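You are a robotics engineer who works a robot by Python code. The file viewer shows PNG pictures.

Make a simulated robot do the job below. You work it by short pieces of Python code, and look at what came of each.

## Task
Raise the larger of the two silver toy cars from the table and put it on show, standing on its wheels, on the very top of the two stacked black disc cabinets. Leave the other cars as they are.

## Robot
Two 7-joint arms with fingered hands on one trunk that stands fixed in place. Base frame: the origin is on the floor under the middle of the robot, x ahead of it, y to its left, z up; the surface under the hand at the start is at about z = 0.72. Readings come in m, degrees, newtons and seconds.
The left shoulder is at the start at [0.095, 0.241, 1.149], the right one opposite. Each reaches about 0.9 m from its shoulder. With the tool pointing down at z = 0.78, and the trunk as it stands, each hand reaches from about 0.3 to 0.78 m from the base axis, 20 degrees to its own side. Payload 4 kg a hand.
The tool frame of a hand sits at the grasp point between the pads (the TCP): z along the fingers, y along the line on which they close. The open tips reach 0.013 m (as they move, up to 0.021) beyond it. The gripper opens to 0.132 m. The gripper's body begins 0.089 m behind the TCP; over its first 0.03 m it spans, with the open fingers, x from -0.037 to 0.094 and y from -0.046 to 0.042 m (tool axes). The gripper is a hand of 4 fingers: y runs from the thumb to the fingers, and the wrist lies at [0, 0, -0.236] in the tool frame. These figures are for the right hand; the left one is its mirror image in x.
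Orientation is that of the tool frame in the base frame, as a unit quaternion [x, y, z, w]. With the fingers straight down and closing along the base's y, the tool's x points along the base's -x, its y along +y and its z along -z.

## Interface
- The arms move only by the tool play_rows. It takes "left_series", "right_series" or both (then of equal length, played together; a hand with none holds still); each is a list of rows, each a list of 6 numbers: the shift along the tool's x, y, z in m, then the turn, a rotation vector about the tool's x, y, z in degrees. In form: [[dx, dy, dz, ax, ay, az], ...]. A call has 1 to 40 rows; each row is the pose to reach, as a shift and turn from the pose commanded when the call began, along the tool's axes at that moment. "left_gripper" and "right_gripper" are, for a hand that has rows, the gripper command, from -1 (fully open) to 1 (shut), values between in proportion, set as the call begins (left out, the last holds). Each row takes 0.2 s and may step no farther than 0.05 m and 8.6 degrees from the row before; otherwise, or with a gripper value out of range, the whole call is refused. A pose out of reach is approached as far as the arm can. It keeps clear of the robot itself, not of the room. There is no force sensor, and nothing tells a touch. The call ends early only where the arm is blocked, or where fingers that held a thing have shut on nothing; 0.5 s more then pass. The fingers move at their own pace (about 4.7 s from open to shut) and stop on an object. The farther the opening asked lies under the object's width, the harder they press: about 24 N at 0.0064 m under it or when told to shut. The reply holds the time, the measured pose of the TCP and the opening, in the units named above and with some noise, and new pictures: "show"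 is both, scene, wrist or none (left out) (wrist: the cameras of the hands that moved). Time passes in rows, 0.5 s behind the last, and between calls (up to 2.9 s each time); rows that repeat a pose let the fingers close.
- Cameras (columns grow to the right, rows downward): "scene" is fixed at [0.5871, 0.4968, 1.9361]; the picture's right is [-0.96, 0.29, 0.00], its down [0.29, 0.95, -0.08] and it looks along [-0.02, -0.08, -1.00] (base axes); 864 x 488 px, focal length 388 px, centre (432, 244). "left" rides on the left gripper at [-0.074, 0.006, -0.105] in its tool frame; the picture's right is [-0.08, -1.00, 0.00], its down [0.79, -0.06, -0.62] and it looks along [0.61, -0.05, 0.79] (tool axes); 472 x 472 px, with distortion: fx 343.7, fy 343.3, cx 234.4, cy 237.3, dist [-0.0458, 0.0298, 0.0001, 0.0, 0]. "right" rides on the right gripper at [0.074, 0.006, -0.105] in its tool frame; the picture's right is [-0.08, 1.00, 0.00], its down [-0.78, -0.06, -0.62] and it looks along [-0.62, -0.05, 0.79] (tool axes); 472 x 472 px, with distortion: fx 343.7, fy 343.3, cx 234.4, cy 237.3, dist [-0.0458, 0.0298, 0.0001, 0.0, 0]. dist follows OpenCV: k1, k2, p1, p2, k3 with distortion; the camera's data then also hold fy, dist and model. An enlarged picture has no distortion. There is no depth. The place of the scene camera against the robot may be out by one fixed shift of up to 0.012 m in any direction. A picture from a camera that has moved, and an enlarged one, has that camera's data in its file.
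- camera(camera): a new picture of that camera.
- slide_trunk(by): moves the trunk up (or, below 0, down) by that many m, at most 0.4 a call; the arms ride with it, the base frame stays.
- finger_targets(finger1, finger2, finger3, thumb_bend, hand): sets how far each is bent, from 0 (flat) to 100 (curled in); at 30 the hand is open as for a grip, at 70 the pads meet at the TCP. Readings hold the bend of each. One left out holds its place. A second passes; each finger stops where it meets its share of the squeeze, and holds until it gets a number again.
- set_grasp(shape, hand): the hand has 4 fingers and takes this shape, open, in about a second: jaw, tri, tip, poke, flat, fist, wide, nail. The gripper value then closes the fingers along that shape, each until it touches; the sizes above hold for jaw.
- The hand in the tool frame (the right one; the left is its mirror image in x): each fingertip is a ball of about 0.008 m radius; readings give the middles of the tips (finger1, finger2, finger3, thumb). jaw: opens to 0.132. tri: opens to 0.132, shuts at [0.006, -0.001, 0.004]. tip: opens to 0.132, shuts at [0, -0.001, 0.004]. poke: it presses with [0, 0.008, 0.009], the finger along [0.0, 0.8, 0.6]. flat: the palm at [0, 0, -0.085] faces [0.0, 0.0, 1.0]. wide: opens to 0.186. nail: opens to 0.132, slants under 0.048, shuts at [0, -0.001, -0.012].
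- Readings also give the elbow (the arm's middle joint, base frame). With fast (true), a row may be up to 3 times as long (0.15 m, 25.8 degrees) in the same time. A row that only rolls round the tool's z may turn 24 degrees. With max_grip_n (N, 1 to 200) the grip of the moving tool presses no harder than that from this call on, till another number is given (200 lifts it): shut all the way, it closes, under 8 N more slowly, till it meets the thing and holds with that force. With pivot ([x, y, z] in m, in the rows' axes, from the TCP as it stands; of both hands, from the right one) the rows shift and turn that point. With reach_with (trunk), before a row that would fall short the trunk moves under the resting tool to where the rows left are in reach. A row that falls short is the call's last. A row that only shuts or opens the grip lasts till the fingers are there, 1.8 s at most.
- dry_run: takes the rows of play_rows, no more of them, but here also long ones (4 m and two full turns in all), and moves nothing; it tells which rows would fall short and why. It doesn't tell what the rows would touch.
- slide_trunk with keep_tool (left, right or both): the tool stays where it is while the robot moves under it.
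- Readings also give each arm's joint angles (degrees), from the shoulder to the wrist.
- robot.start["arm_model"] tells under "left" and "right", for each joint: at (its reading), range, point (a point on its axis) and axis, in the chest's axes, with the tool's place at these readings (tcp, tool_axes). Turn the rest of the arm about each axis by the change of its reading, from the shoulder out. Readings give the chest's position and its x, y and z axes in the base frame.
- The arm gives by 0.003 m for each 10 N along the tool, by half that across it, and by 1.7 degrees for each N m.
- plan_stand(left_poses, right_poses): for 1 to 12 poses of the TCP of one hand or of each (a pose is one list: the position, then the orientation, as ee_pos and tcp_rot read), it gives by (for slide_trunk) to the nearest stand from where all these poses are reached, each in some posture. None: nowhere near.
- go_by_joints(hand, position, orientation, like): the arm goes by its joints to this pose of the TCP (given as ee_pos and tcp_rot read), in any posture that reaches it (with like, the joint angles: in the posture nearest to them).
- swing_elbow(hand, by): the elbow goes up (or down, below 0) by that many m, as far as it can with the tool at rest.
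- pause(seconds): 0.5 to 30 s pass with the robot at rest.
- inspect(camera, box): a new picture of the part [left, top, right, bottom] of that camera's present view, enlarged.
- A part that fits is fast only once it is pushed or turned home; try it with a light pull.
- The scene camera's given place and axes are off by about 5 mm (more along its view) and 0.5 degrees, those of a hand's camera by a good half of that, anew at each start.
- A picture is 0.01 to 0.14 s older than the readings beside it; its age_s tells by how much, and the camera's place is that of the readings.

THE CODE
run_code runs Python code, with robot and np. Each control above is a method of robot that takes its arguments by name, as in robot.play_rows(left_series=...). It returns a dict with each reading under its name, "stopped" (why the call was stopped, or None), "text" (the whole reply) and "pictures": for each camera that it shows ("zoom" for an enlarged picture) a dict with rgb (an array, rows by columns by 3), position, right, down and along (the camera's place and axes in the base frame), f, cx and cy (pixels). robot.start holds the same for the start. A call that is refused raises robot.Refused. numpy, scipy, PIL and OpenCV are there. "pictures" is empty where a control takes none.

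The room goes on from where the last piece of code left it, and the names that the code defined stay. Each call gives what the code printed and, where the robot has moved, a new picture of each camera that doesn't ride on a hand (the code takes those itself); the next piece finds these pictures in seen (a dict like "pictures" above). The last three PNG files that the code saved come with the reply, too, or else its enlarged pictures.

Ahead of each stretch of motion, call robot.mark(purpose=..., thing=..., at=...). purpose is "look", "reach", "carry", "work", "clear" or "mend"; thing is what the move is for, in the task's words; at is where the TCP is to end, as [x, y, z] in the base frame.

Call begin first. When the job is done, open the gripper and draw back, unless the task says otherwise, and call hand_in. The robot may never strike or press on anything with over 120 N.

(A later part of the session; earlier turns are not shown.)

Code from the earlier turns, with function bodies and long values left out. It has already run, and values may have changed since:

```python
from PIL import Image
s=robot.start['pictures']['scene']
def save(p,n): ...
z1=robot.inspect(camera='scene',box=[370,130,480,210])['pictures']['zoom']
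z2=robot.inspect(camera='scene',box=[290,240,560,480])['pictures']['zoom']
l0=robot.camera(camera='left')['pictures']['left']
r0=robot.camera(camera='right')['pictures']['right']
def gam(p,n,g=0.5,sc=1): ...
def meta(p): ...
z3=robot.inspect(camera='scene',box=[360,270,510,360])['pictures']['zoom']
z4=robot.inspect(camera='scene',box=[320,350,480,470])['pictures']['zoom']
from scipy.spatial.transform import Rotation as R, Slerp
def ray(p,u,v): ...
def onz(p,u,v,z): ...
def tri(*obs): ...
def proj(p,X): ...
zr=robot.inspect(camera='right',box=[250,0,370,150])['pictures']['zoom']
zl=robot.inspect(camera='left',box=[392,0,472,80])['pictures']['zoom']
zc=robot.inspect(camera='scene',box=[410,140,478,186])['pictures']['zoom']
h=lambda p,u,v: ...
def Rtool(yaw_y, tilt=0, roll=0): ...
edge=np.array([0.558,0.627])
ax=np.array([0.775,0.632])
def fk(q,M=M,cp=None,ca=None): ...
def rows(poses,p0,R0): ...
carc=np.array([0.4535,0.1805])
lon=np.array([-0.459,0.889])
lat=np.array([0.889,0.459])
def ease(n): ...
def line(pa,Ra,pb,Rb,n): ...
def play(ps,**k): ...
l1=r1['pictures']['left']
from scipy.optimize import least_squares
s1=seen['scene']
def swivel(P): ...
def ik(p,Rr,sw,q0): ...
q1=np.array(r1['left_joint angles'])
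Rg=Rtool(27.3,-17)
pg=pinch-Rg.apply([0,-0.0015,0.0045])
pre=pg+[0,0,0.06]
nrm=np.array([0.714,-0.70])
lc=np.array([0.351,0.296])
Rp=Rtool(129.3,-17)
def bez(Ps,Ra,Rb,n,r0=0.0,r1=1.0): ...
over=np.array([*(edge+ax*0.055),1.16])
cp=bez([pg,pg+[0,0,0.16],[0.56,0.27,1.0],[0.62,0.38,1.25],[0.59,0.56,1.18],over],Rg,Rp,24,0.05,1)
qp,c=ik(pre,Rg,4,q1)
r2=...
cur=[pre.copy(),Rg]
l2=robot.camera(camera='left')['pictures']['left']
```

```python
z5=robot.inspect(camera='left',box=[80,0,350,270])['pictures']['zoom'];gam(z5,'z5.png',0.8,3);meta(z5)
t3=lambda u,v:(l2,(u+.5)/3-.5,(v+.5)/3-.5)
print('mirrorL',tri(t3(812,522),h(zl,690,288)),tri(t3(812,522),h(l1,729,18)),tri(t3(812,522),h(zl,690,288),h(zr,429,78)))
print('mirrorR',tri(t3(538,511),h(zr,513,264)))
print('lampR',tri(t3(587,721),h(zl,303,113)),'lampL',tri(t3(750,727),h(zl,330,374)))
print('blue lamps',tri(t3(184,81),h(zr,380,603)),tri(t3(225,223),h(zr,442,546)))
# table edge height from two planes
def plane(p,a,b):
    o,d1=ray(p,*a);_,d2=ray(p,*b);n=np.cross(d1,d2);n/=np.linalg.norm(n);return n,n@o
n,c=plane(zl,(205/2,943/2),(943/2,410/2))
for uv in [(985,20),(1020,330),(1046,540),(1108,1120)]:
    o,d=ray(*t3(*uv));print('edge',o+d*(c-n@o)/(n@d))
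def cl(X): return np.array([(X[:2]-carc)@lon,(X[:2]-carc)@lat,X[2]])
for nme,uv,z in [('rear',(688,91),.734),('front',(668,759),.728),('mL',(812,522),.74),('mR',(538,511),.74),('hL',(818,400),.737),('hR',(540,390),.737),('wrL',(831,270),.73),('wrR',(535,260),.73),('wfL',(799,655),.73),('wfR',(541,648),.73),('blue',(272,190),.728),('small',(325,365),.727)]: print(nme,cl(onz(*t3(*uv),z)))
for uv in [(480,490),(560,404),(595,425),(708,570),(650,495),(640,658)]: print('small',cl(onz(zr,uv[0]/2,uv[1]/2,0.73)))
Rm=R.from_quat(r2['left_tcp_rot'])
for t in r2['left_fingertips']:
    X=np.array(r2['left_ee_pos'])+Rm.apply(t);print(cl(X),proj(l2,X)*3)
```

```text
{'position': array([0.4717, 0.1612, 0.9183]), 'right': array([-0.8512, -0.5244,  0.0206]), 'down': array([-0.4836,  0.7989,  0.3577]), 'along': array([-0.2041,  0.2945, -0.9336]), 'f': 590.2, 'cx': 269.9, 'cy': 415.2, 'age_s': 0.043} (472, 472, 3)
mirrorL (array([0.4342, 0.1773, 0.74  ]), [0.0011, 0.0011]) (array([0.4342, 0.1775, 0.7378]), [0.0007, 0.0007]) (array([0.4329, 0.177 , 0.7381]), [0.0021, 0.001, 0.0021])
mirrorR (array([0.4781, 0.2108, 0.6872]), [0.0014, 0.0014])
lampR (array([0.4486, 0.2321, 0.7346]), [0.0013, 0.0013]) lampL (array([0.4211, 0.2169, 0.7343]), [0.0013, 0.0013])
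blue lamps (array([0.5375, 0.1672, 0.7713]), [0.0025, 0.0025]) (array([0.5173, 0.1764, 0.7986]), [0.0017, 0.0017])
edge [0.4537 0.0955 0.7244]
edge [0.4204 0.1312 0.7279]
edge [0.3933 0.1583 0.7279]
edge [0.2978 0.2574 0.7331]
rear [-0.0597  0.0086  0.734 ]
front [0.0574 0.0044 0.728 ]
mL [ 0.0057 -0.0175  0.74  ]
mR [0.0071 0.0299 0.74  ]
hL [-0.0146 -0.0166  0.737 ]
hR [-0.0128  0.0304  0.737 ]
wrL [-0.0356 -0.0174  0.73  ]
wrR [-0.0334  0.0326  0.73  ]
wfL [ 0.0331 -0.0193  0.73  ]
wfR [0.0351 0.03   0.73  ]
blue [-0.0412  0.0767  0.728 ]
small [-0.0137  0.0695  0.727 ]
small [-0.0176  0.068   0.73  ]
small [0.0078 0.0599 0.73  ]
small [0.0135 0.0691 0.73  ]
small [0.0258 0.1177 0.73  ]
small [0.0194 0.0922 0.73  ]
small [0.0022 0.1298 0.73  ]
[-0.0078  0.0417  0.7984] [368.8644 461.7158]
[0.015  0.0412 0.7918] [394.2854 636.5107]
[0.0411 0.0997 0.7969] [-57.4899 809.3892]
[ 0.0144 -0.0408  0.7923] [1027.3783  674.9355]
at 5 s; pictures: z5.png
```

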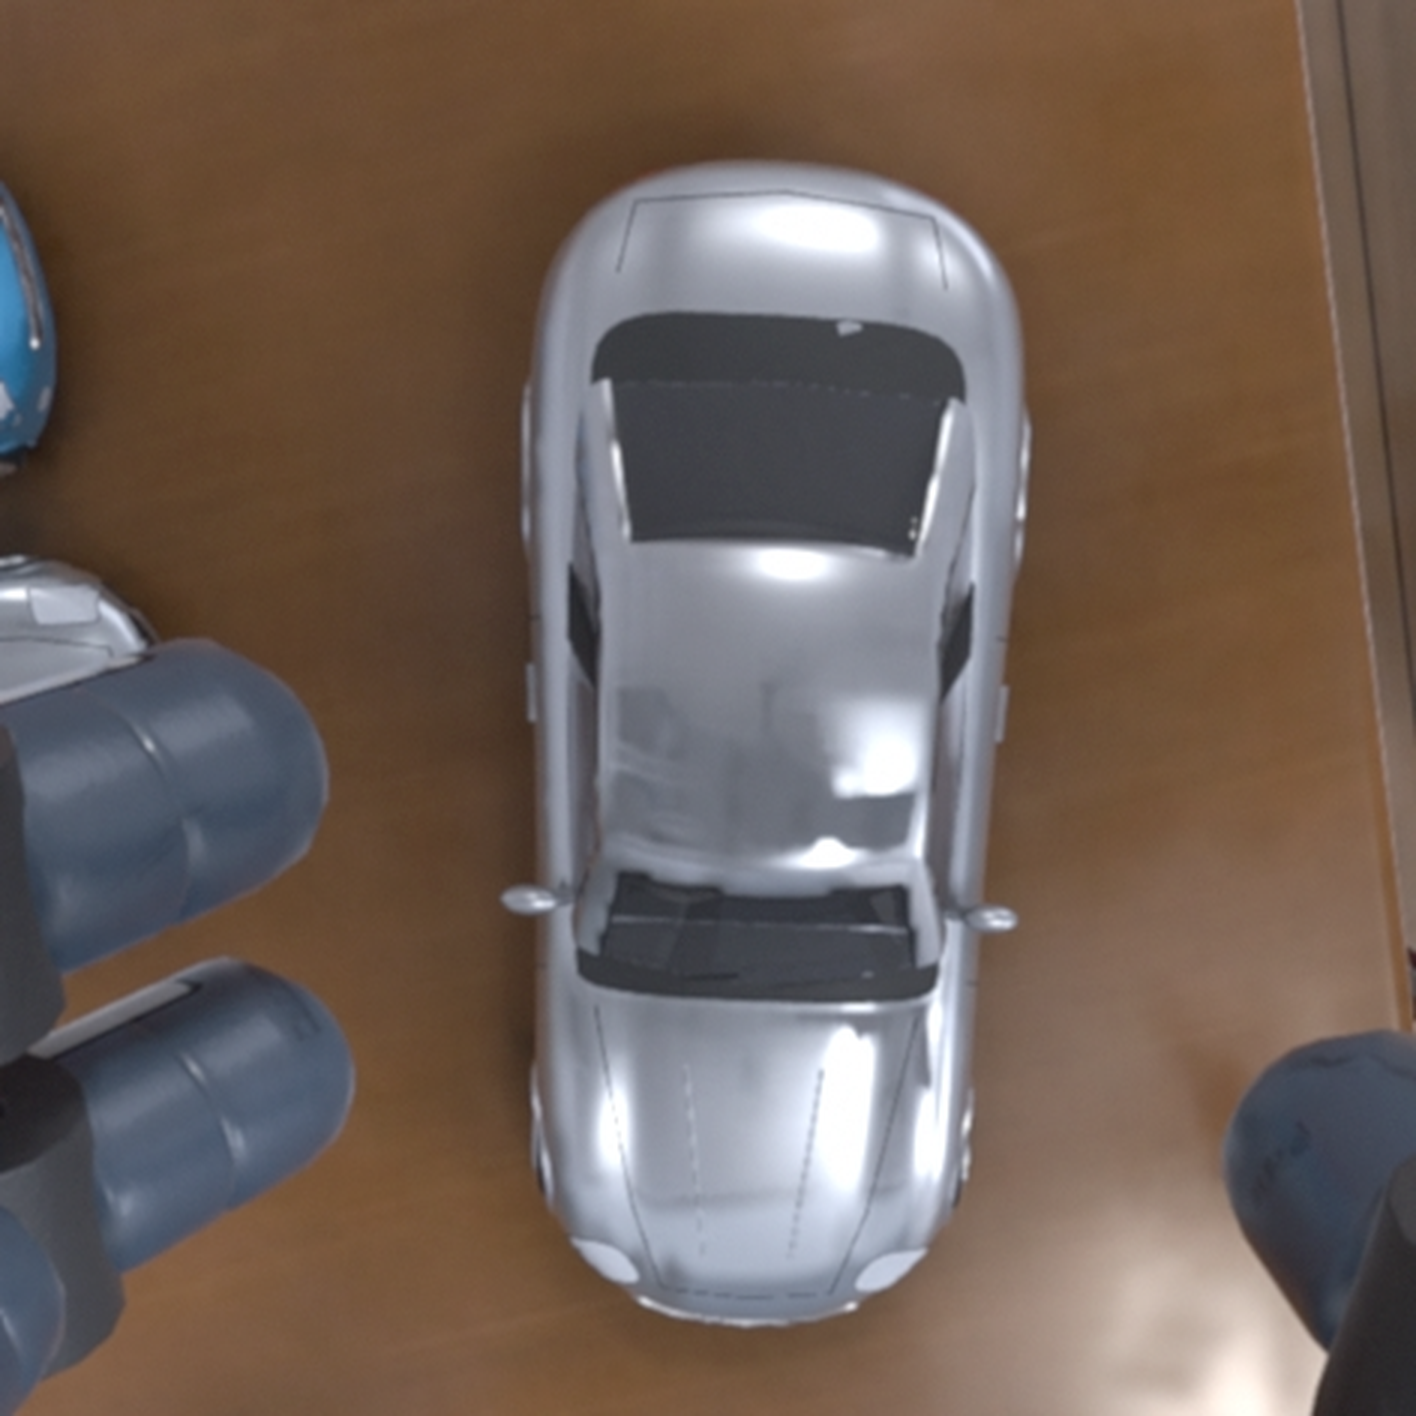

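```python
def sc(p,k): return lambda u,v:(p,(u+.5)/k-.5,(v+.5)/k-.5)
Z5,ZL,ZR,ZC,L0,L1,L2,R0_,S2,S1=sc(z5,3),sc(zl,2),sc(zr,2),sc(zc,2),sc(l0,2),sc(l1,2),sc(l2,3),sc(r0,2),sc(s,2),sc(s1,1)
view={id(z5):('L',2),id(l2):('L',2),id(zl):('L',0),id(l0):('L',0),id(l1):('L',1),id(zr):('R',3),id(r0):('R',3)}
for p in (s,s1,z1,z2,z3,z4,zc): view[id(p)]=('S',None)
pts={
'mL':[Z5(993,917),ZL(690,288),ZR(429,78),ZC(1007,405),L1(729,18)],
'mR':[Z5(528,899),ZR(513,264),ZC(793,626)],
'lampR':[Z5(607,1260),ZL(303,113),ZR(649,123),ZC(1020,790)],
'lampL':[Z5(890,1270),ZL(330,374),ZC(1166,640)],
'hoodL':[Z5(917,1017),ZL(590,276),ZC(1029,492),ZR(483,74)],
'hoodFL':[Z5(833,1293),ZL(302,333)],
'hoodFR':[Z5(660,1288),ZL(286,181)],
'lineL':[Z5(822,1070),ZL(537,217),ZC(1015,563)],
'lineR':[Z5(686,1066),ZL(527,98)],
'rwR':[Z5(632,541),ZR(374,315),ZC(680,413)],
'rwL':[Z5(913,556),ZR(330,215),ZC(800,295)],
'dot':[Z5(848,327),ZR(270,288),ZC(677,252)],
'hL':[Z5(1002,713),ZL(824,214),ZC(912,332),ZR(352,124)],
'hR':[Z5(531,692),ZR(438,312),ZC(700,548)],
'blue1':[L2(184,81),ZR(380,603),ZC(227,619)],
'blue2':[L2(225,223),ZR(442,546),ZC(340,690)],
'smlamp1':[Z5(64,605),ZR(493,486),ZC(455,752)],
'smlamp2':[ZR(560,422),ZC(579,825)],
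'smmir':[L2(83,349),ZR(553,588),ZC(322,897)],
'scr':[L0(452,700),S1(632,209)],
'pad':[L0(585,134),L1(367,358)],
'btn':[L0(509,383),L1(466,624)],
}
tips=[(Z5(210,775),[-0.023,0.040,0.0048]),(Z5(244,1075),[0,0.040,0.0048]),(L2(1015,658),[0,-0.0421,0.0039])]
tips=[(o,np.array(r2['left_ee_pos'])+Rm.apply(t)) for o,t in tips]
NV=8
def corr(p,x):
    c,v=view[id(p)];i='LRS'.index(c);d=x[6*i:6*i+6].copy()
    if v is not None: d=d+x[18+6*v:24+6*v]
    A=np.c_[p['right'],p['down'],p['along']];q=dict(p);q['position']=p['position']+A@d[:3]
    B=A@R.from_rotvec(d[3:]).as_matrix();q['right'],q['down'],q['along']=B.T;return q
sig=np.r_[[.002]*3,[.004]*3,[.002]*3,[.004]*3,[.007,.007,.01],[.007]*3,([.0004]*3+[.0015]*3)*NV];NP=len(sig)
def bundle(extra=None):
    names=list(pts)
    def res(x):
        o=[x[:NP]/sig];cache={}
        def C(p):
            if id(p) not in cache: cache[id(p)]=corr(p,x)
            return cache[id(p)]
        X={n:x[NP+3*i:NP+3*i+3] for i,n in enumerate(names)}
        for n in names:
            for p,u,v in pts[n]: o.append((proj(C(p),X[n])-[u,v])/max(1.0,p['f']/1300))
        for (p,u,v),T in tips: o.append((proj(C(p),T)-[u,v])/(p['f']/160))
        if extra: o.append(extra(X))
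        return np.concatenate(o)
    x0=np.r_[np.zeros(NP),np.concatenate([tri(*pts[n])[0] for n in names])]
    o=least_squares(res,x0,x_scale=0.01);sd=np.sqrt(np.diag(np.linalg.inv(o.jac.T@o.jac)))
    print('cost',o.cost,len(o.fun)-len(x0));print(o.x[:18].reshape(3,6))
    return o.x,{n:(o.x[NP+3*i:NP+3*i+3],sd[NP+3*i:NP+3*i+3]) for i,n in enumerate(names)}
xb,P=bundle()
for n,(X,sd) in P.items(): print(n,X,cl(X),sd)
zlc,l2c,z5c,zrc=corr(zl,xb),corr(l2,xb),corr(z5,xb),corr(zr,xb)
n,c=plane(zlc,(205/2,943/2),(943/2,410/2))
for uv in [(985,20),(1020,330),(1046,540),(1108,1120)]:
    o,d=ray(*sc(l2c,3)(*uv));print('edge',o+d*(c-n@o)/(n@d))
for uv in [(480,490),(520,418),(560,404),(595,425),(708,570),(650,495),(640,658)]: print('small',cl(onz(zrc,uv[0]/2,uv[1]/2,0.728)))
for uv in [(522,460),(1029,490),(531,1120),(973,1140),(770,160),(755,1327)]: print('big',cl(onz(*sc(z5c,3)(*uv),0.73)))
```

```text
cost 12.664767699329888 68
[[ 0.0014  0.0027  0.0009  0.0038  0.0029 -0.0009]
 [ 0.0006  0.0022 -0.0009 -0.0042  0.0017  0.0021]
 [-0.0024  0.0009  0.0132 -0.0066 -0.0015 -0.0043]]
mL [0.4342 0.178  0.7474] [ 0.0067 -0.0183  0.7474] [0.0005 0.0005 0.0019]
mR [0.4732 0.2    0.7467] [0.0083 0.0264 0.7467] [0.0005 0.0007 0.0024]
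lampR [0.4478 0.2312 0.7395] [0.0477 0.0182 0.7395] [0.0005 0.0006 0.0017]
lampL [0.4208 0.2163 0.7398] [ 0.0469 -0.0126  0.7398] [0.0005 0.0006 0.0017]
hoodL [0.4345 0.1905 0.7455] [ 0.0176 -0.0123  0.7455] [0.0005 0.0006 0.0018]
hoodFL [0.4248 0.2218 0.7399] [ 0.0499 -0.0065  0.7399] [0.0005 0.0006 0.0017]
hoodFR [0.441  0.2309 0.7402] [0.0506 0.012  0.7402] [0.0005 0.0007 0.0017]
lineL [0.4398 0.2    0.7455] [ 0.0236 -0.0032  0.7455] [0.0005 0.0006 0.0018]
lineR [0.4518 0.2068 0.7454] [0.0241 0.0106 0.7454] [0.0005 0.0006 0.0018]
rwR [0.4802 0.1668 0.7525] [-0.0245  0.0174  0.7525] [0.0005 0.0005 0.0027]
rwL [0.4588 0.1552 0.7541] [-0.0249 -0.007   0.7541] [0.0005 0.0005 0.0024]
dot [0.4732 0.1423 0.7484] [-0.043   0.      0.7484] [0.0005 0.0006 0.0025]
hL [0.4429 0.1617 0.7415] [-0.0119 -0.018   0.7415] [0.0005 0.0005 0.002 ]
hR [0.4825 0.1836 0.7425] [-0.0105  0.0272  0.7425] [0.0005 0.0006 0.0027]
blue1 [0.5511 0.1725 0.7381] [-0.0519  0.0831  0.7381] [0.0009 0.0007 0.0023]
blue2 [0.538  0.1878 0.7383] [-0.0323  0.0785  0.7383] [0.0009 0.0007 0.0024]
smlamp1 [0.5248 0.2008 0.7358] [-0.0146  0.0727  0.7358] [0.0008 0.0007 0.0024]
smlamp2 [0.5108 0.2165 0.7363] [0.0057 0.0675 0.7363] [0.0007 0.0008 0.0026]
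smmir [0.5498 0.217  0.7403] [-0.0117  0.1024  0.7403] [0.0009 0.0008 0.0022]
scr [0.1604 0.4895 1.1352] [ 0.4092 -0.1188  1.1352] [0.0067 0.0014 0.0051]
pad [0.386  0.431  0.9095] [0.2537 0.0549 0.9095] [0.0013 0.001  0.0041]
btn [0.219  0.4564 0.9102] [ 0.3529 -0.0818  0.9102] [0.0032 0.0013 0.0045]
edge [0.4508 0.0967 0.7253]
edge [0.4177 0.1322 0.7288]
edge [0.3906 0.1592 0.7287]
edge [0.2953 0.2577 0.7337]
small [-0.0174  0.0744  0.728 ]
small [-0.0018  0.0639  0.728 ]
small [0.0082 0.0663 0.728 ]
small [0.0139 0.0756 0.728 ]
small [0.0263 0.1247 0.728 ]
small [0.0199 0.0988 0.728 ]
small [0.0025 0.1369 0.728 ]
big [-0.0311  0.03    0.73  ]
big [-0.0323 -0.0196  0.73  ]
big [0.0357 0.0277 0.73  ]
big [ 0.0345 -0.0214  0.73  ]
big [-0.0583  0.0077  0.73  ]
big [0.0588 0.0013 0.73  ]
at 5 s; pictures: none, as the robot has not moved
```

```python
from scipy.ndimage import gaussian_filter, map_coordinates
def ortho(p,G):
    r=G-p['position'];z=r@p['along'];x=r@p['right']/z;y=r@p['down']/z
    if p.get('dist') is not None:
        k=p['dist'];r2=x*x+y*y;f=1+k[0]*r2+k[1]*r2*r2;x=x*f;y=y*f
    u=p['cx']+p['f']*x;v=p['cy']+p.get('fy',p['f'])*y
    g=np.log(p['rgb'][...,:2].astype(float).mean(2)+5)
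    return map_coordinates(g,[v,u],order=1,mode='nearest'),(u>2)&(v>2)&(u<g.shape[1]-3)&(v<g.shape[0]-3)
def sweep(pa,pb,a0,a1,b0,b1):
    A,B=np.meshgrid(np.arange(a0,a1,.0004),np.arange(b0,b1,.0004));out=[]
    for z in np.arange(.712,.740,.001):
        G=np.dstack([carc[0]+A*lon[0]+B*lat[0],carc[1]+A*lon[1]+B*lat[1],A*0+z])
        a,ma=ortho(pa,G);b,mb=ortho(pb,G);m=ma&mb
        f=lambda a:gaussian_filter(a,1.5)-gaussian_filter(a,6)
        out.append((round(z,3),round(np.corrcoef(f(a)[m],f(b)[m])[0,1],2)))
    print(m.mean().round(2),[(float(a),float(b)) for a,b in sorted(out,key=lambda t:-t[1])[:5]])
z6=robot.inspect(camera='left',box=[100,200,340,400])['pictures']['zoom'];view[id(z6)]=('L',2);z6c=corr(z6,xb)
sweep(z6c,zlc,.07,.12,-.04,.03)
sweep(z5c,zlc,-.0,.06,-.05,-.03)
sweep(z6c,corr(l1,xb),.07,.14,-.04,.07)
sweep(z5c,corr(zc,xb),-.08,.03,-.045,-.028)
sweep(z6c,corr(zc,xb),.07,.11,-.04,.03)
sweep(zlc,corr(zc,xb),.07,.11,-.05,.02)
print('hubs',tri(sc(corr(zc,xb),2)(920,778),sc(zlc,2)(358,8),sc(z5c,3)(535,1120)),tri(sc(corr(zc,xb),2)(598,470),sc(z5c,3)(524,470)),tri(sc(zrc,2)(272,178),sc(z5c,3)(1026,490)))
```

```text
0.35 [(0.724, 0.58), (0.723, 0.5), (0.725, 0.44), (0.722, 0.27), (0.726, 0.2)]
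1.0 [(0.724, 0.34), (0.723, 0.32), (0.725, 0.28), (0.722, 0.23), (0.726, 0.18)]
1.0 [(0.723, 0.61), (0.722, 0.56), (0.724, 0.54), (0.721, 0.43), (0.725, 0.4)]
0.84 [(0.724, 0.78), (0.725, 0.77), (0.723, 0.76), (0.722, 0.72), (0.726, 0.72)]
0.76 [(0.724, 0.7), (0.725, 0.64), (0.723, 0.6), (0.726, 0.46), (0.722, 0.4)]
0.47 [(0.723, 0.93), (0.724, 0.92), (0.722, 0.9), (0.725, 0.89), (0.721, 0.85)]
hubs (array([0.4602, 0.2241, 0.7305]), [0.0011, 0.0015, 0.0012]) (array([0.4928, 0.1671, 0.7378]), [0.0001, 0.0001]) (array([0.4521, 0.1437, 0.7384]), [0.0002, 0.0002])
at 5 s; pictures: 134_zoom.png
```

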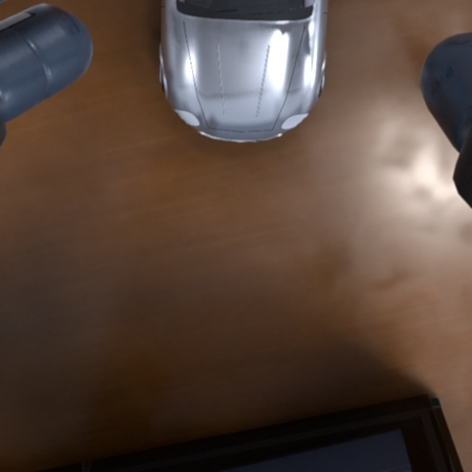

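```python
tp=np.array(r2['left_ee_pos'])
def intool(uv,x):
    o,d=ray(*sc(l2c,3)(*uv));o=Rm.inv().apply(o-tp);d=Rm.inv().apply(d);return o+d*(x-o[0])/d[0]
for uv in [(150,425),(62,438),(240,420),(150,398),(150,466)]: print(intool(uv,-0.032))
print('thumb',intool((1128,697),-0.009))
a=np.radians(29.3);lat2=np.array([np.cos(a),np.sin(a)]);lon2=np.array([-lat2[1],lat2[0]]);c2=carc+0.0042*lat
Rg=Rtool(29.3,-17)
pinch=np.array([*(c2+0.0145*lon2-0.001*lat2),0.7355]);pg=pinch-Rg.apply([0,-0.001,0.0045]);print(pg)
for x in [-0.023,0]:
    j=intool((150,432),-0.032);j[0]=x;print('joint',cl(pg+Rg.apply(j)),'tip',cl(pg+Rg.apply([x,0.04,0.0045])))
print('f3',cl(pg+Rg.apply([0.023,0.099,-0.008])))
ps=bez([cur[0],pg+[0,0,0.035],pg+[0,0,0.025],pg],cur[1],Rg,7,0,0.5)
print(robot.dry_run(left_series=rows(ps,*cur))['text'])
```

```text
[-0.032   0.0528 -0.0141]
[-0.032   0.0589 -0.0182]
[-0.032   0.0454 -0.0116]
[-0.032   0.0555 -0.0078]
[-0.032   0.0492 -0.0226]
thumb [-0.009  -0.0477 -0.0157]
[0.4495 0.1962 0.7398]
joint [0.0002 0.0564 0.7615] tip [-0.0061  0.0445  0.7422]
joint [0.0222 0.0556 0.7548] tip [0.0159 0.0437 0.7355]
f3 [0.0436 0.1018 0.7407]
every row is in reach
left fingertips at the last pose, as now bent (base frame): [[0.496, 0.195, 0.742], [0.485, 0.215, 0.735], [0.523, 0.265, 0.741], [0.413, 0.175, 0.736]]
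at 5 s; pictures: scene
```

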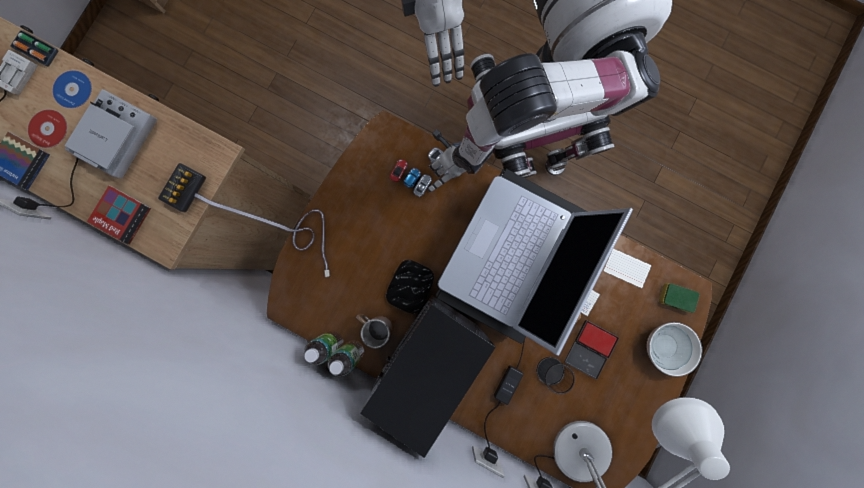

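```python
robot.mark(purpose='reach',thing='the larger silver toy car',at=[float(v) for v in pg])
r3=play(ps)
if np.linalg.norm(np.array(r3['left_ee_pos'])-pg)<0.003:
    r4=play([(pg,Rg)],left_gripper=1,max_grip_n=12,show='wrist')
    l3=r4['pictures']['left'];gam(l3,'l3.png',0.8,3)
    z=robot.inspect(camera='scene',box=[380,120,510,210])['pictures']['zoom'];gam(z,'z.png',0.8,1)
```

```text
time_s: 6.9
left_ee_pos: [0.4489, 0.1958, 0.7396]
left_tcp_rot: [0.501, 0.852, -0.077, 0.128]
left_width: 0.064
left_shape: tri
left_bend: [51.0, 51.0, 2.0, 51.0]
left_fingertips: [[-0.0236, 0.0403, 0.0048], [0.0001, 0.0398, 0.0044], [0.0232, 0.1018, -0.0099], [-0.0004, -0.0421, 0.0039]]
left_joint angles: [127.9, -0.2, -3.0, 122.7, 124.7, -21.9, -97.5]
left_elbow: [0.4118, 0.2389, 1.2825]
right_ee_pos: [0.4543, 0.0765, 1.2117]
right_tcp_rot: [-0.002, 1.0, 0.001, -0.001]
right_width: 0.1318
right_shape: jaw
right_bend: [30.0, 30.0, 30.0, 30.0]
right_fingertips: [[0.0232, 0.0742, 0.0051], [0.0003, 0.0734, 0.005], [-0.0235, 0.0733, 0.0052], [0.0004, -0.0751, 0.0035]]
right_joint angles: [161.7, -5.4, 57.4, 73.9, -20.8, -86.0, -33.5]
right_elbow: [0.2683, -0.1837, 1.4377]
left joints allow a turn about the tool's z of: [20.0, -310.0]
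trunk travel left (down, up): [-0.164, 0.187]
chest position: [0.0743, 0.0011, 1.1538]
chest axes: [[0.9851, 0.0, -0.1717], [0.0, 1.0, 0.0], [0.1717, 0.0, 0.9851]]
stopped None err [-0.0006 -0.0004 -0.0002] [-0.2462  0.0564 -0.2388]
time_s: 8.9
left_ee_pos: [0.4487, 0.1959, 0.7398]
left_tcp_rot: [0.501, 0.853, -0.077, 0.128]
left_width: 0.0381
left_shape: tri
left_bend: [60.0, 58.0, 14.0, 58.0]
left_fingertips: [[-0.0235, 0.0247, 0.0045], [0.0004, 0.0275, 0.0047], [0.0225, 0.0906, -0.0023], [0.0006, -0.0284, 0.0031]]
left_joint angles: [127.9, 0.0, -3.0, 122.7, 124.6, -21.9, -97.4]
left_elbow: [0.4118, 0.2389, 1.2825]
right_ee_pos: [0.4543, 0.0765, 1.2116]
right_tcp_rot: [-0.002, 1.0, 0.001, -0.001]
right_width: 0.1318
right_shape: jaw
right_bend: [30.0, 30.0, 30.0, 30.0]
right_fingertips: [[0.0232, 0.0742, 0.0051], [0.0003, 0.0734, 0.005], [-0.0235, 0.0733, 0.0052], [0.0004, -0.0751, 0.0035]]
right_joint angles: [161.7, -5.4, 57.4, 73.9, -20.7, -86.0, -33.5]
right_elbow: [0.2683, -0.1837, 1.4377]
left joints allow a turn about the tool's z of: [20.0, -310.0]
trunk travel left (down, up): [-0.164, 0.187]
chest position: [0.0742, 0.0011, 1.1538]
chest axes: [[0.9852, 0.0, -0.1717], [0.0, 1.0, 0.0], [0.1717, 0.0, 0.9852]]
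stopped None err [-0.0008 -0.0003 -0.    ] [-0.2374  0.071  -0.1813]
at 9 s; pictures: scene, l3.png, z.png
```

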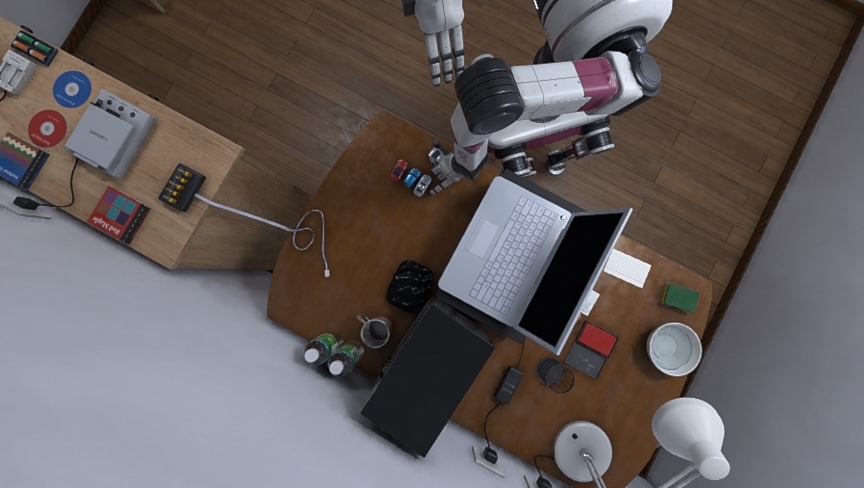

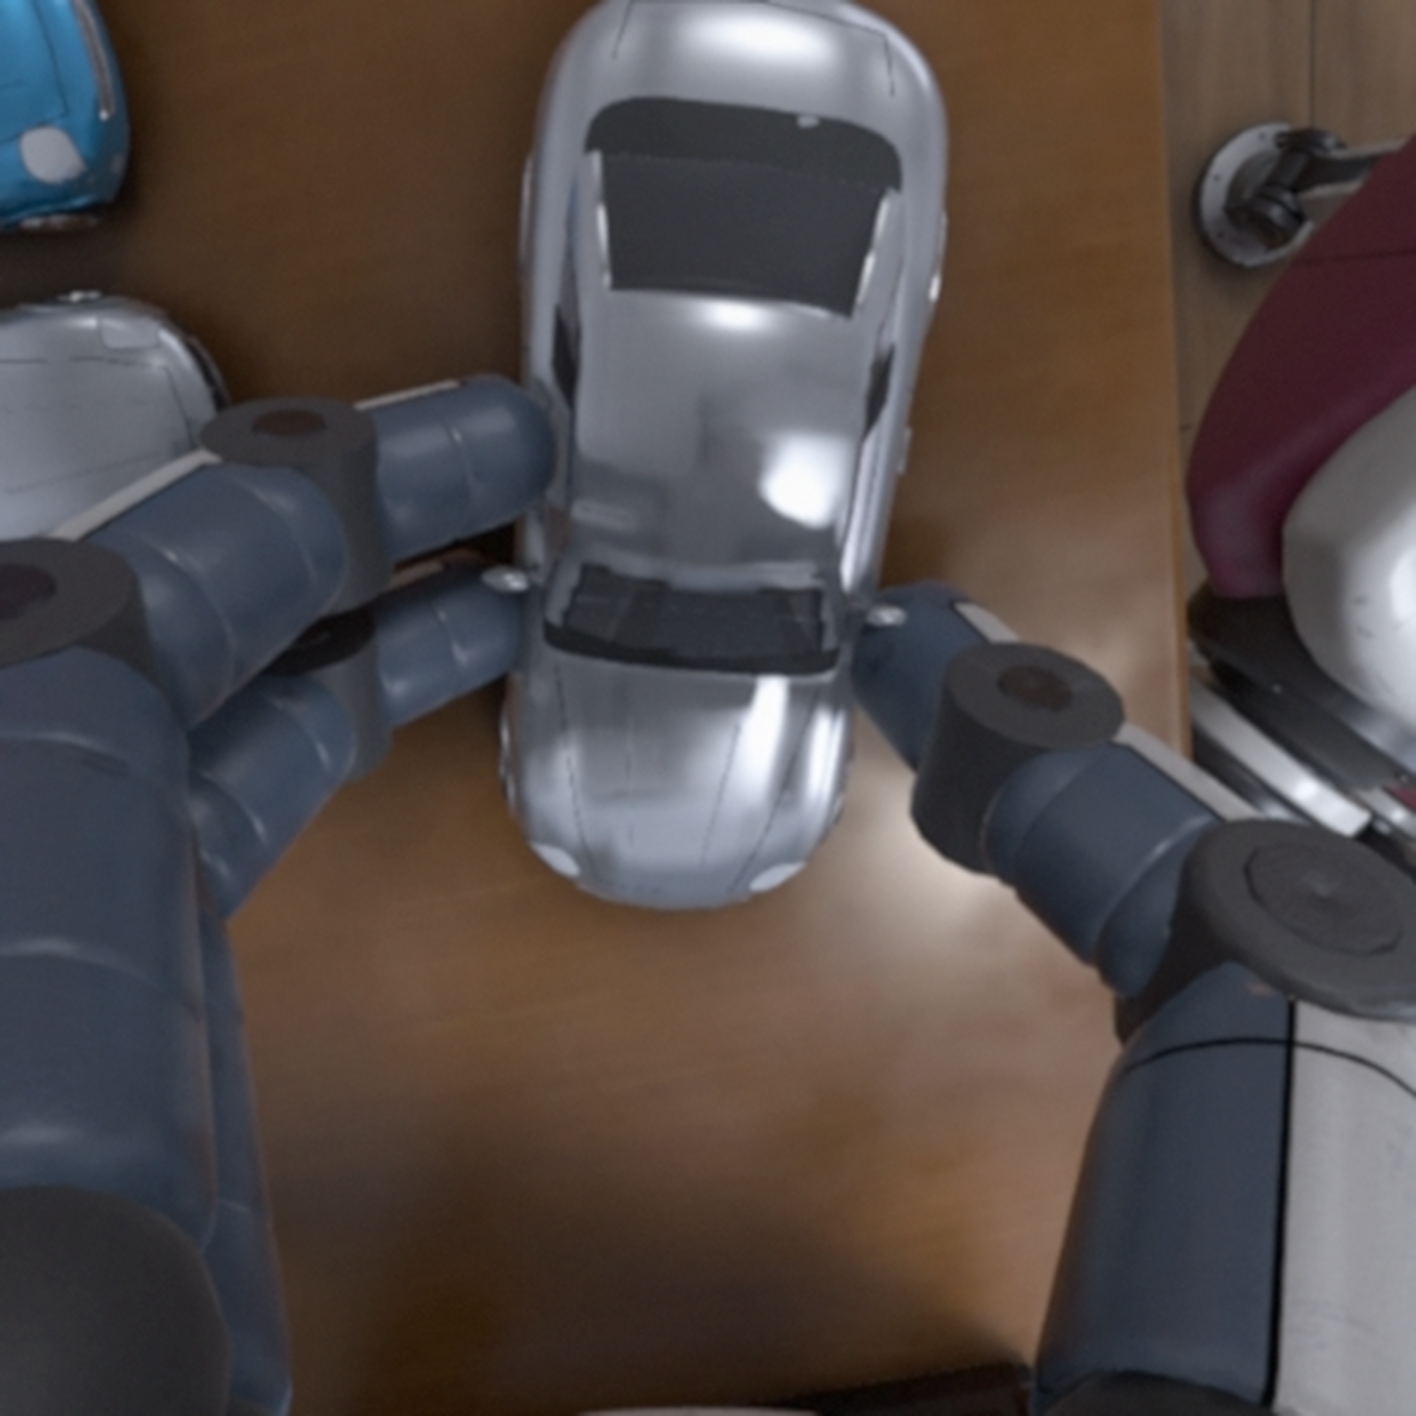

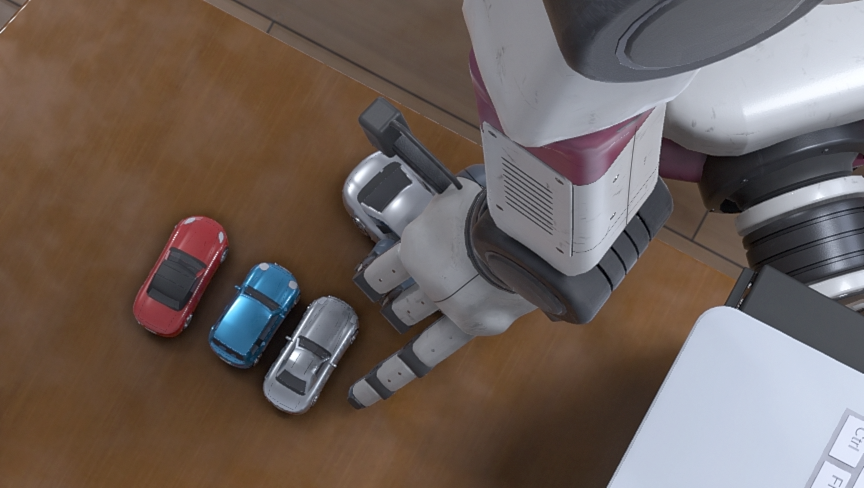

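```python
z3c,z4c=corr(z3,xb),corr(z4,xb)
print('bottom',onz(z3c,417,136,0.7237),onz(z3c,1325/2,598/2,.7237))
for z in [1.03,1.06,1.08,1.1,1.12]: print(z,onz(z3c,417,186.5,z),onz(z3c,761,417,z),onz(z4c,270.5,258,z),onz(z4c,531,439,z))
z7=robot.inspect(camera='scene',box=[420,285,505,350])['pictures']['zoom'];gam(z7,'z7.png',0.45,2);view[id(z7)]=('S',None)
over=np.array([*(edge+ax*0.03),1.17])
cp=bez([pg,pg+[0,0,0.16],[0.56,0.27,1.0],[0.63,0.38,1.27],[0.59,0.54,1.19],over],Rg,Rp,26,0.05,1)
print(robot.dry_run(left_series=rows(cp,*cur))['text'])
for p,_ in cp: print(p)
```

```text
bottom [0.6101 0.5619 0.7237] [0.5042 0.6893 0.7237]
1.03 [0.6109 0.5653 1.03  ] [0.5011 0.6983 1.03  ] [0.8353 0.7501 1.03  ] [0.7258 0.8835 1.03  ]
1.06 [0.6102 0.563  1.06  ] [0.5041 0.6915 1.06  ] [0.827  0.7415 1.06  ] [0.7212 0.8705 1.06  ]
1.08 [0.6097 0.5614 1.08  ] [0.5061 0.687  1.08  ] [0.8215 0.7358 1.08  ] [0.7181 0.8618 1.08  ]
1.1 [0.6092 0.5598 1.1   ] [0.508  0.6824 1.1   ] [0.816  0.7301 1.1   ] [0.7151 0.8531 1.1   ]
1.12 [0.6087 0.5583 1.12  ] [0.51   0.6779 1.12  ] [0.8105 0.7244 1.12  ] [0.712  0.8444 1.12  ]
every row is in reach
left fingertips at the last pose, as now bent (base frame): [[0.584, 0.68, 1.172], [0.565, 0.669, 1.165], [0.507, 0.701, 1.166], [0.6, 0.625, 1.167]]
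[0.4495 0.1962 0.7425]
[0.4497 0.1964 0.7506]
[0.4505 0.1969 0.764 ]
[0.4526 0.1984 0.7823]
[0.4567 0.2014 0.8051]
[0.4632 0.2065 0.8316]
[0.4724 0.2142 0.8612]
[0.4839 0.2246 0.893 ]
[0.4973 0.2379 0.9267]
[0.5117 0.2541 0.9616]
[0.5267 0.2732 0.9971]
[0.5415 0.2953 1.0326]
[0.5555 0.3203 1.0672]
[0.5681 0.3485 1.0999]
[0.5787 0.3799 1.1294]
[0.5867 0.4141 1.1542]
[0.5917 0.4505 1.1726]
[0.5936 0.4873 1.1837]
[0.593  0.5225 1.188 ]
[0.5909 0.5543 1.1872]
[0.5882 0.5817 1.1836]
[0.5856 0.6044 1.1791]
[0.5836 0.6224 1.1751]
[0.5822 0.6354 1.1722]
[0.5815 0.6433 1.1705]
[0.5813 0.646  1.17  ]
at 9 s; pictures: scene, z7.png
```

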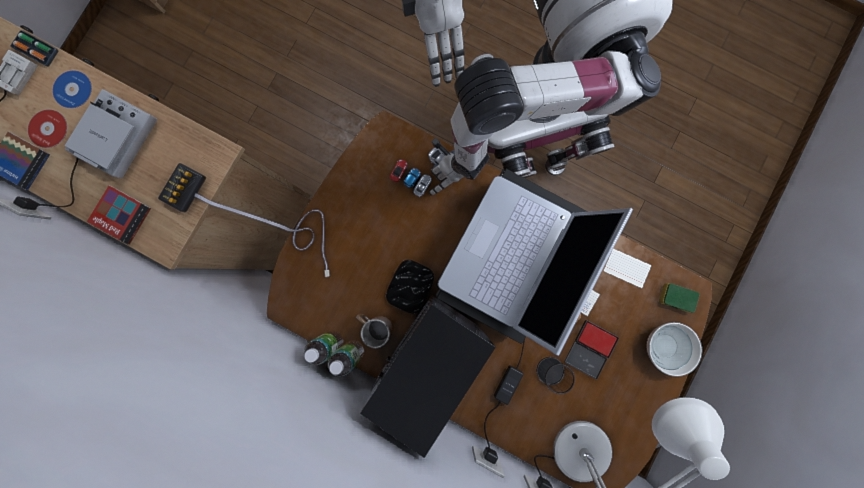

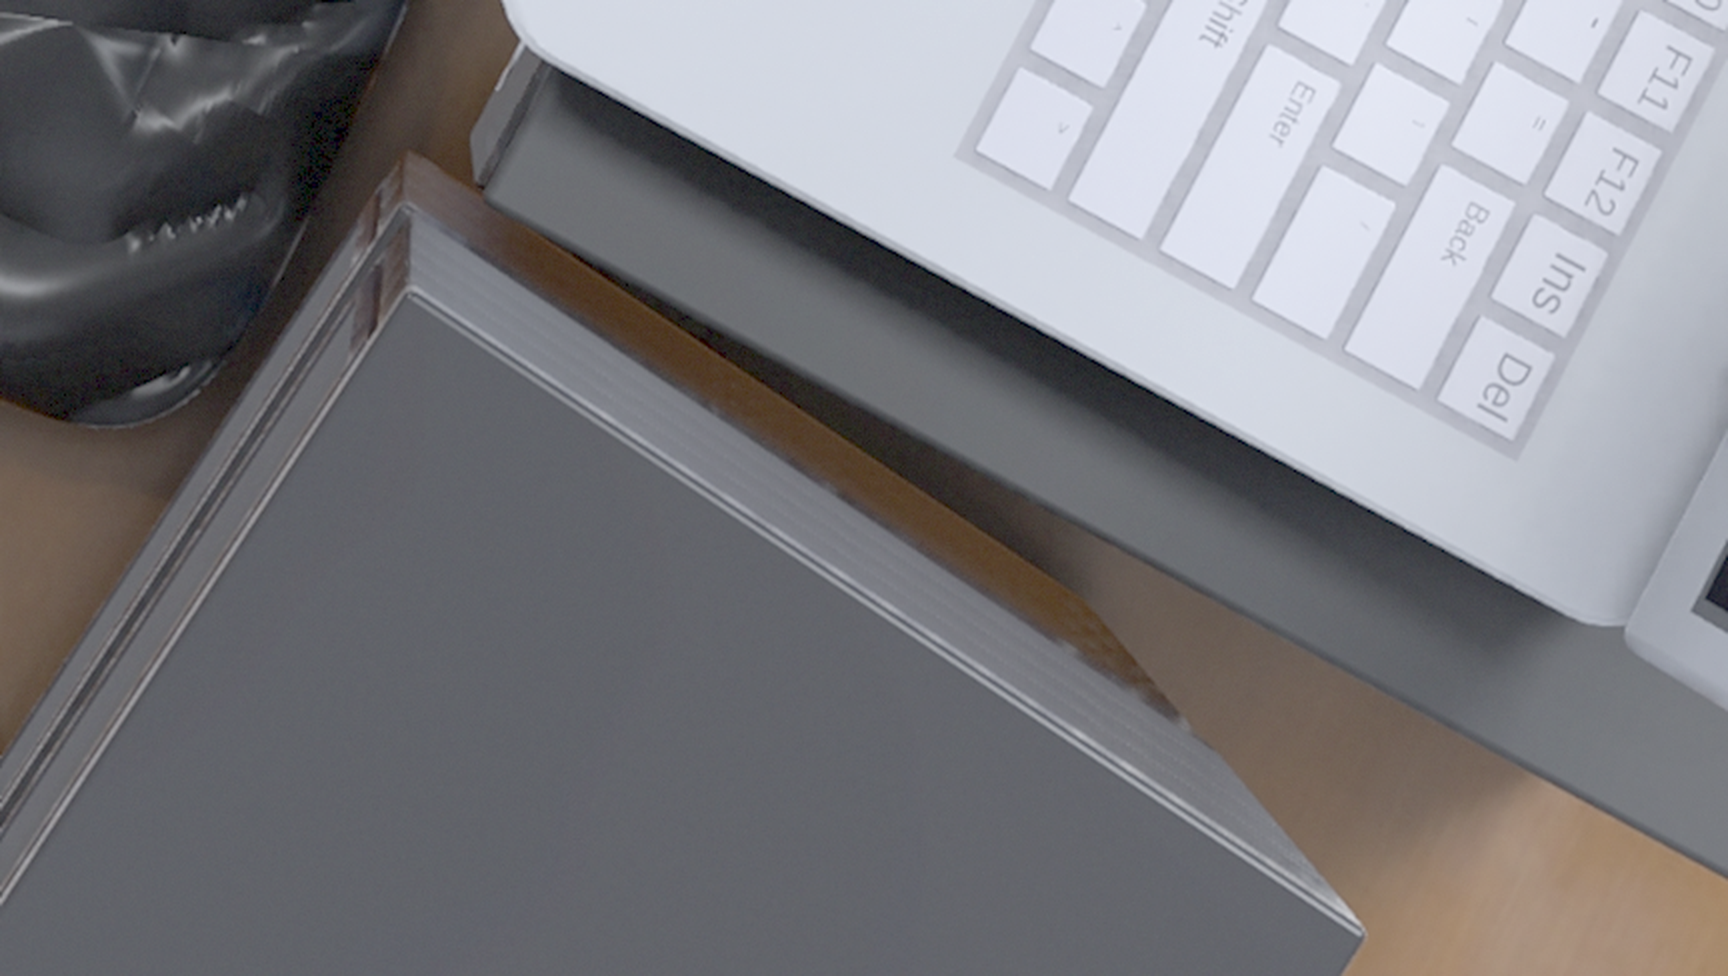

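```python
edge=np.array([0.5575,0.6255])
goal=np.array([*(edge+ax*0.09),1.087])
robot.mark(purpose='carry',thing='the larger silver toy car',at=[float(v) for v in goal])
r5=play(line(pg,Rg,pg+[0.003,0.008,0.07],Rg,5),show='wrist')
l4=r5['pictures']['left']
Image.fromarray(np.hstack([l3['rgb'],l4['rgb']])).resize((1888,944),Image.LANCZOS).save('w.png')
over=np.array([*(edge+ax*0.05),1.135])
cp=bez([cur[0],cur[0]+[0.02,0.03,0.10],[0.57,0.30,1.0],[0.63,0.40,1.22],[0.59,0.55,1.16],over],Rg,Rp,22,0.0,1)
print(robot.dry_run(left_series=rows(cp,*cur))['text'])
q=np.array(r5['left_joint angles']);sw=swivel(fk(q)[2]);print(sw)
for p,rr in cp[1::2]:
    q,c=ik(p,rr,sw,q);Pp=fk(q)[2];print(p,q.round(0),round(c,6),Pp[3],Pp[5],round((p[:2]-lc)@nrm,3))
```

```text
time_s: 10.2
left_ee_pos: [0.4516, 0.2026, 0.7922]
left_tcp_rot: [0.502, 0.852, -0.076, 0.128]
left_width: 0.0135
left_shape: tri
left_bend: [66.0, 66.0, 2.0, 66.0]
left_fingertips: [[-0.0226, 0.0142, 0.0057], [-0.0002, 0.0146, 0.005], [0.023, 0.1023, -0.0123], [-0.0004, -0.0167, 0.0044]]
left_joint angles: [137.8, 6.2, -0.8, 127.1, 116.5, -14.1, -92.9]
left_elbow: [0.382, 0.2741, 1.3311]
right_ee_pos: [0.4544, 0.0765, 1.2117]
right_tcp_rot: [-0.002, 1.0, 0.001, -0.001]
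right_width: 0.1318
right_shape: jaw
right_bend: [30.0, 30.0, 30.0, 30.0]
right_fingertips: [[0.0232, 0.0742, 0.0051], [0.0003, 0.0734, 0.005], [-0.0235, 0.0733, 0.0052], [0.0004, -0.0751, 0.0035]]
right_joint angles: [161.8, -5.4, 57.5, 73.8, -20.7, -86.1, -33.5]
right_elbow: [0.2665, -0.1815, 1.4398]
left joints allow a turn about the tool's z of: [70.0, -310.0]
trunk travel left (down, up): [-0.163, 0.188]
chest position: [0.0748, 0.0011, 1.153]
chest axes: [[0.9848, 0.0, -0.1737], [0.0, 1.0, 0.0], [0.1737, 0.0, 0.9848]]
stopped in row 4 (left hand): the held thing left the tool; the commanded pose is now the measured one
stopped stopped in row 4 (left hand): the held thing left the tool; the commanded pose is now the measured one err [-0.0009 -0.0016 -0.0176] [-0.1336 -0.0094 -0.3218]
every row is in reach
left fingertips at the last pose, as now bent (base frame): [[0.609, 0.679, 1.118], [0.592, 0.665, 1.111], [0.513, 0.72, 1.121], [0.606, 0.647, 1.112]]
3.40384168916225
[0.4554 0.2081 0.8221] [143.   6.  -1. 129. 105. -12. -78.] 0.0 [0.3637 0.2798 1.3612] [0.4195 0.2672 1.0481] 0.136
[0.4676 0.2213 0.8564] [149.   7.  -3. 129.  84. -11. -52.] 0.0 [0.3391 0.2844 1.3886] [0.4258 0.2763 1.0824] 0.136
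[0.4916 0.2453 0.9069] [157.   7.  -5. 127.  47. -14.  -7.] 0.0 [0.3033 0.2895 1.4197] [0.4415 0.2928 1.133 ] 0.136
[0.5234 0.281  0.9689] [165.   8.  -8. 121.  22. -22.  27.] 0.0 [0.267  0.2936 1.4435] [0.4645 0.3171 1.195 ] 0.134
[0.5559 0.3296 1.0364] [169.   8. -12. 111.  11. -33.  49.] 0.0 [0.2427 0.2986 1.4557] [0.4901 0.3508 1.2624] 0.123
[0.5821 0.3928 1.0993] [170.  10. -17.  98.   5. -45.  64.] 0.0 [0.2367 0.3094 1.4564] [0.5132 0.3971 1.3253] 0.097
[0.5963 0.4693 1.1421] [168.  13. -22.  84.   2. -54.  74.] 0.0 [0.2467 0.3309 1.4459] [0.5283 0.4572 1.3682] 0.054
[0.5983 0.5462 1.1542] [163.  18. -26.  72.  -0. -59.  81.] 0.0 [0.2627 0.3607 1.4262] [0.5342 0.5203 1.3802] 0.001
[0.5962 0.6066 1.1469] [159.  23. -28.  63.  -2. -62.  86.] 0.0 [0.2774 0.389  1.4021] [0.5372 0.5706 1.373 ] -0.042
[0.5958 0.6442 1.1381] [155.  27. -28.  56.  -3. -65.  90.] 0.0 [0.2886 0.4088 1.3805] [0.5408 0.6024 1.3642] -0.069
[0.5962 0.6571 1.135 ] [153.  28. -28.  52.  -4. -66.  91.] 0.0 [0.2932 0.4161 1.3711] [0.5428 0.6133 1.361 ] -0.078
at 11 s; pictures: scene, w.png
```

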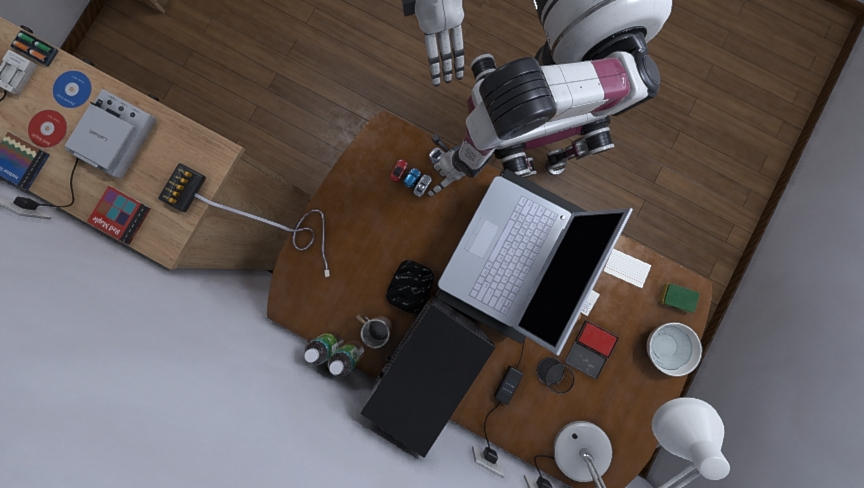

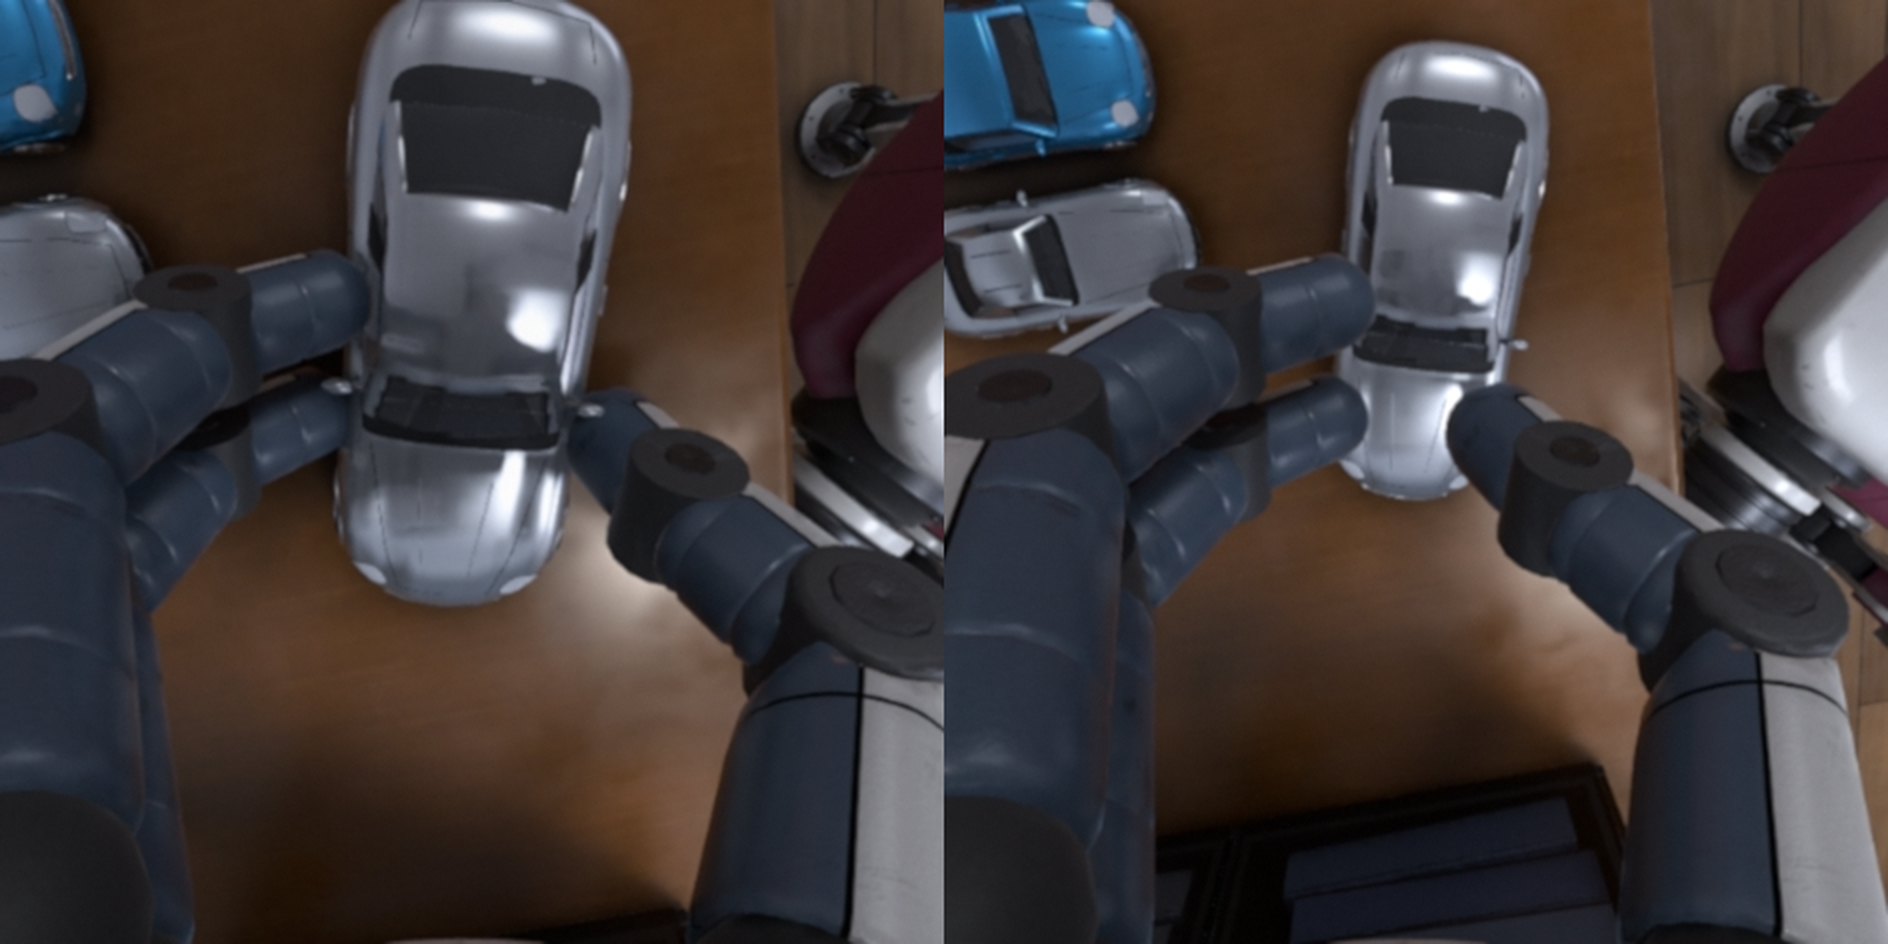

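```python
cur=[np.array(r5['left_ee_pos']),R.from_quat(r5['left_tcp_rot'])]
rr=robot.inspect(camera='left',box=[110,0,380,270]);z8=rr['pictures']['zoom'];gam(z8,'z8.png',0.8,3);print(rr['text'])
Image.fromarray(l3['rgb'][100:280,130:340]).resize((1680,1440),Image.BICUBIC).save('c3.png')
view[id(l3)]=('L',4);view[id(l4)]=('L',5);view[id(z8)]=('L',5)
L3=sc(l3,3);l3c=corr(l3,xb)
ob3={'mL':(886,616),'mR':(507,578),'rwR':(611,288),'rwL':(853,316),'dot':(808,121),'lampR':(555,859),'lampL':(779,876),'hL':(905,450)}
def carpose(p,k,ob,x0=None):
    C=np.array([*c2,0.7237]);B=np.array([[*lon2,0],[*lat2,0],[0,0,1]])
    def f(x):
        return np.concatenate([proj(p,C+x[:3]+R.from_rotvec(x[3:]).apply(P[n][0]-C))-((np.array(uv)+.5)/k-.5) for n,uv in ob.items()])
    o=least_squares(f,np.zeros(6) if x0 is None else x0);print('shift lon,lat,z',B@o.x[:3],'rot',np.degrees(B@o.x[3:]),'rms',np.sqrt(np.mean(o.fun**2)));return o.x
x3=carpose(l3c,3,ob3)
print(proj(l3c,P['blue2'][0])*3,proj(l3c,P['smlamp1'][0])*3)
```

```text
1.72 times; it has an f, cx and cy of its own
shift lon,lat,z [ 0.0002 -0.0012 -0.0002] rot [-0.5039  0.8516 -1.7025] rms 0.3411455326574178
[ 41.7373 155.1938] [121.6539 332.9694]
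at 11 s; pictures: z8.png, c3.png
```

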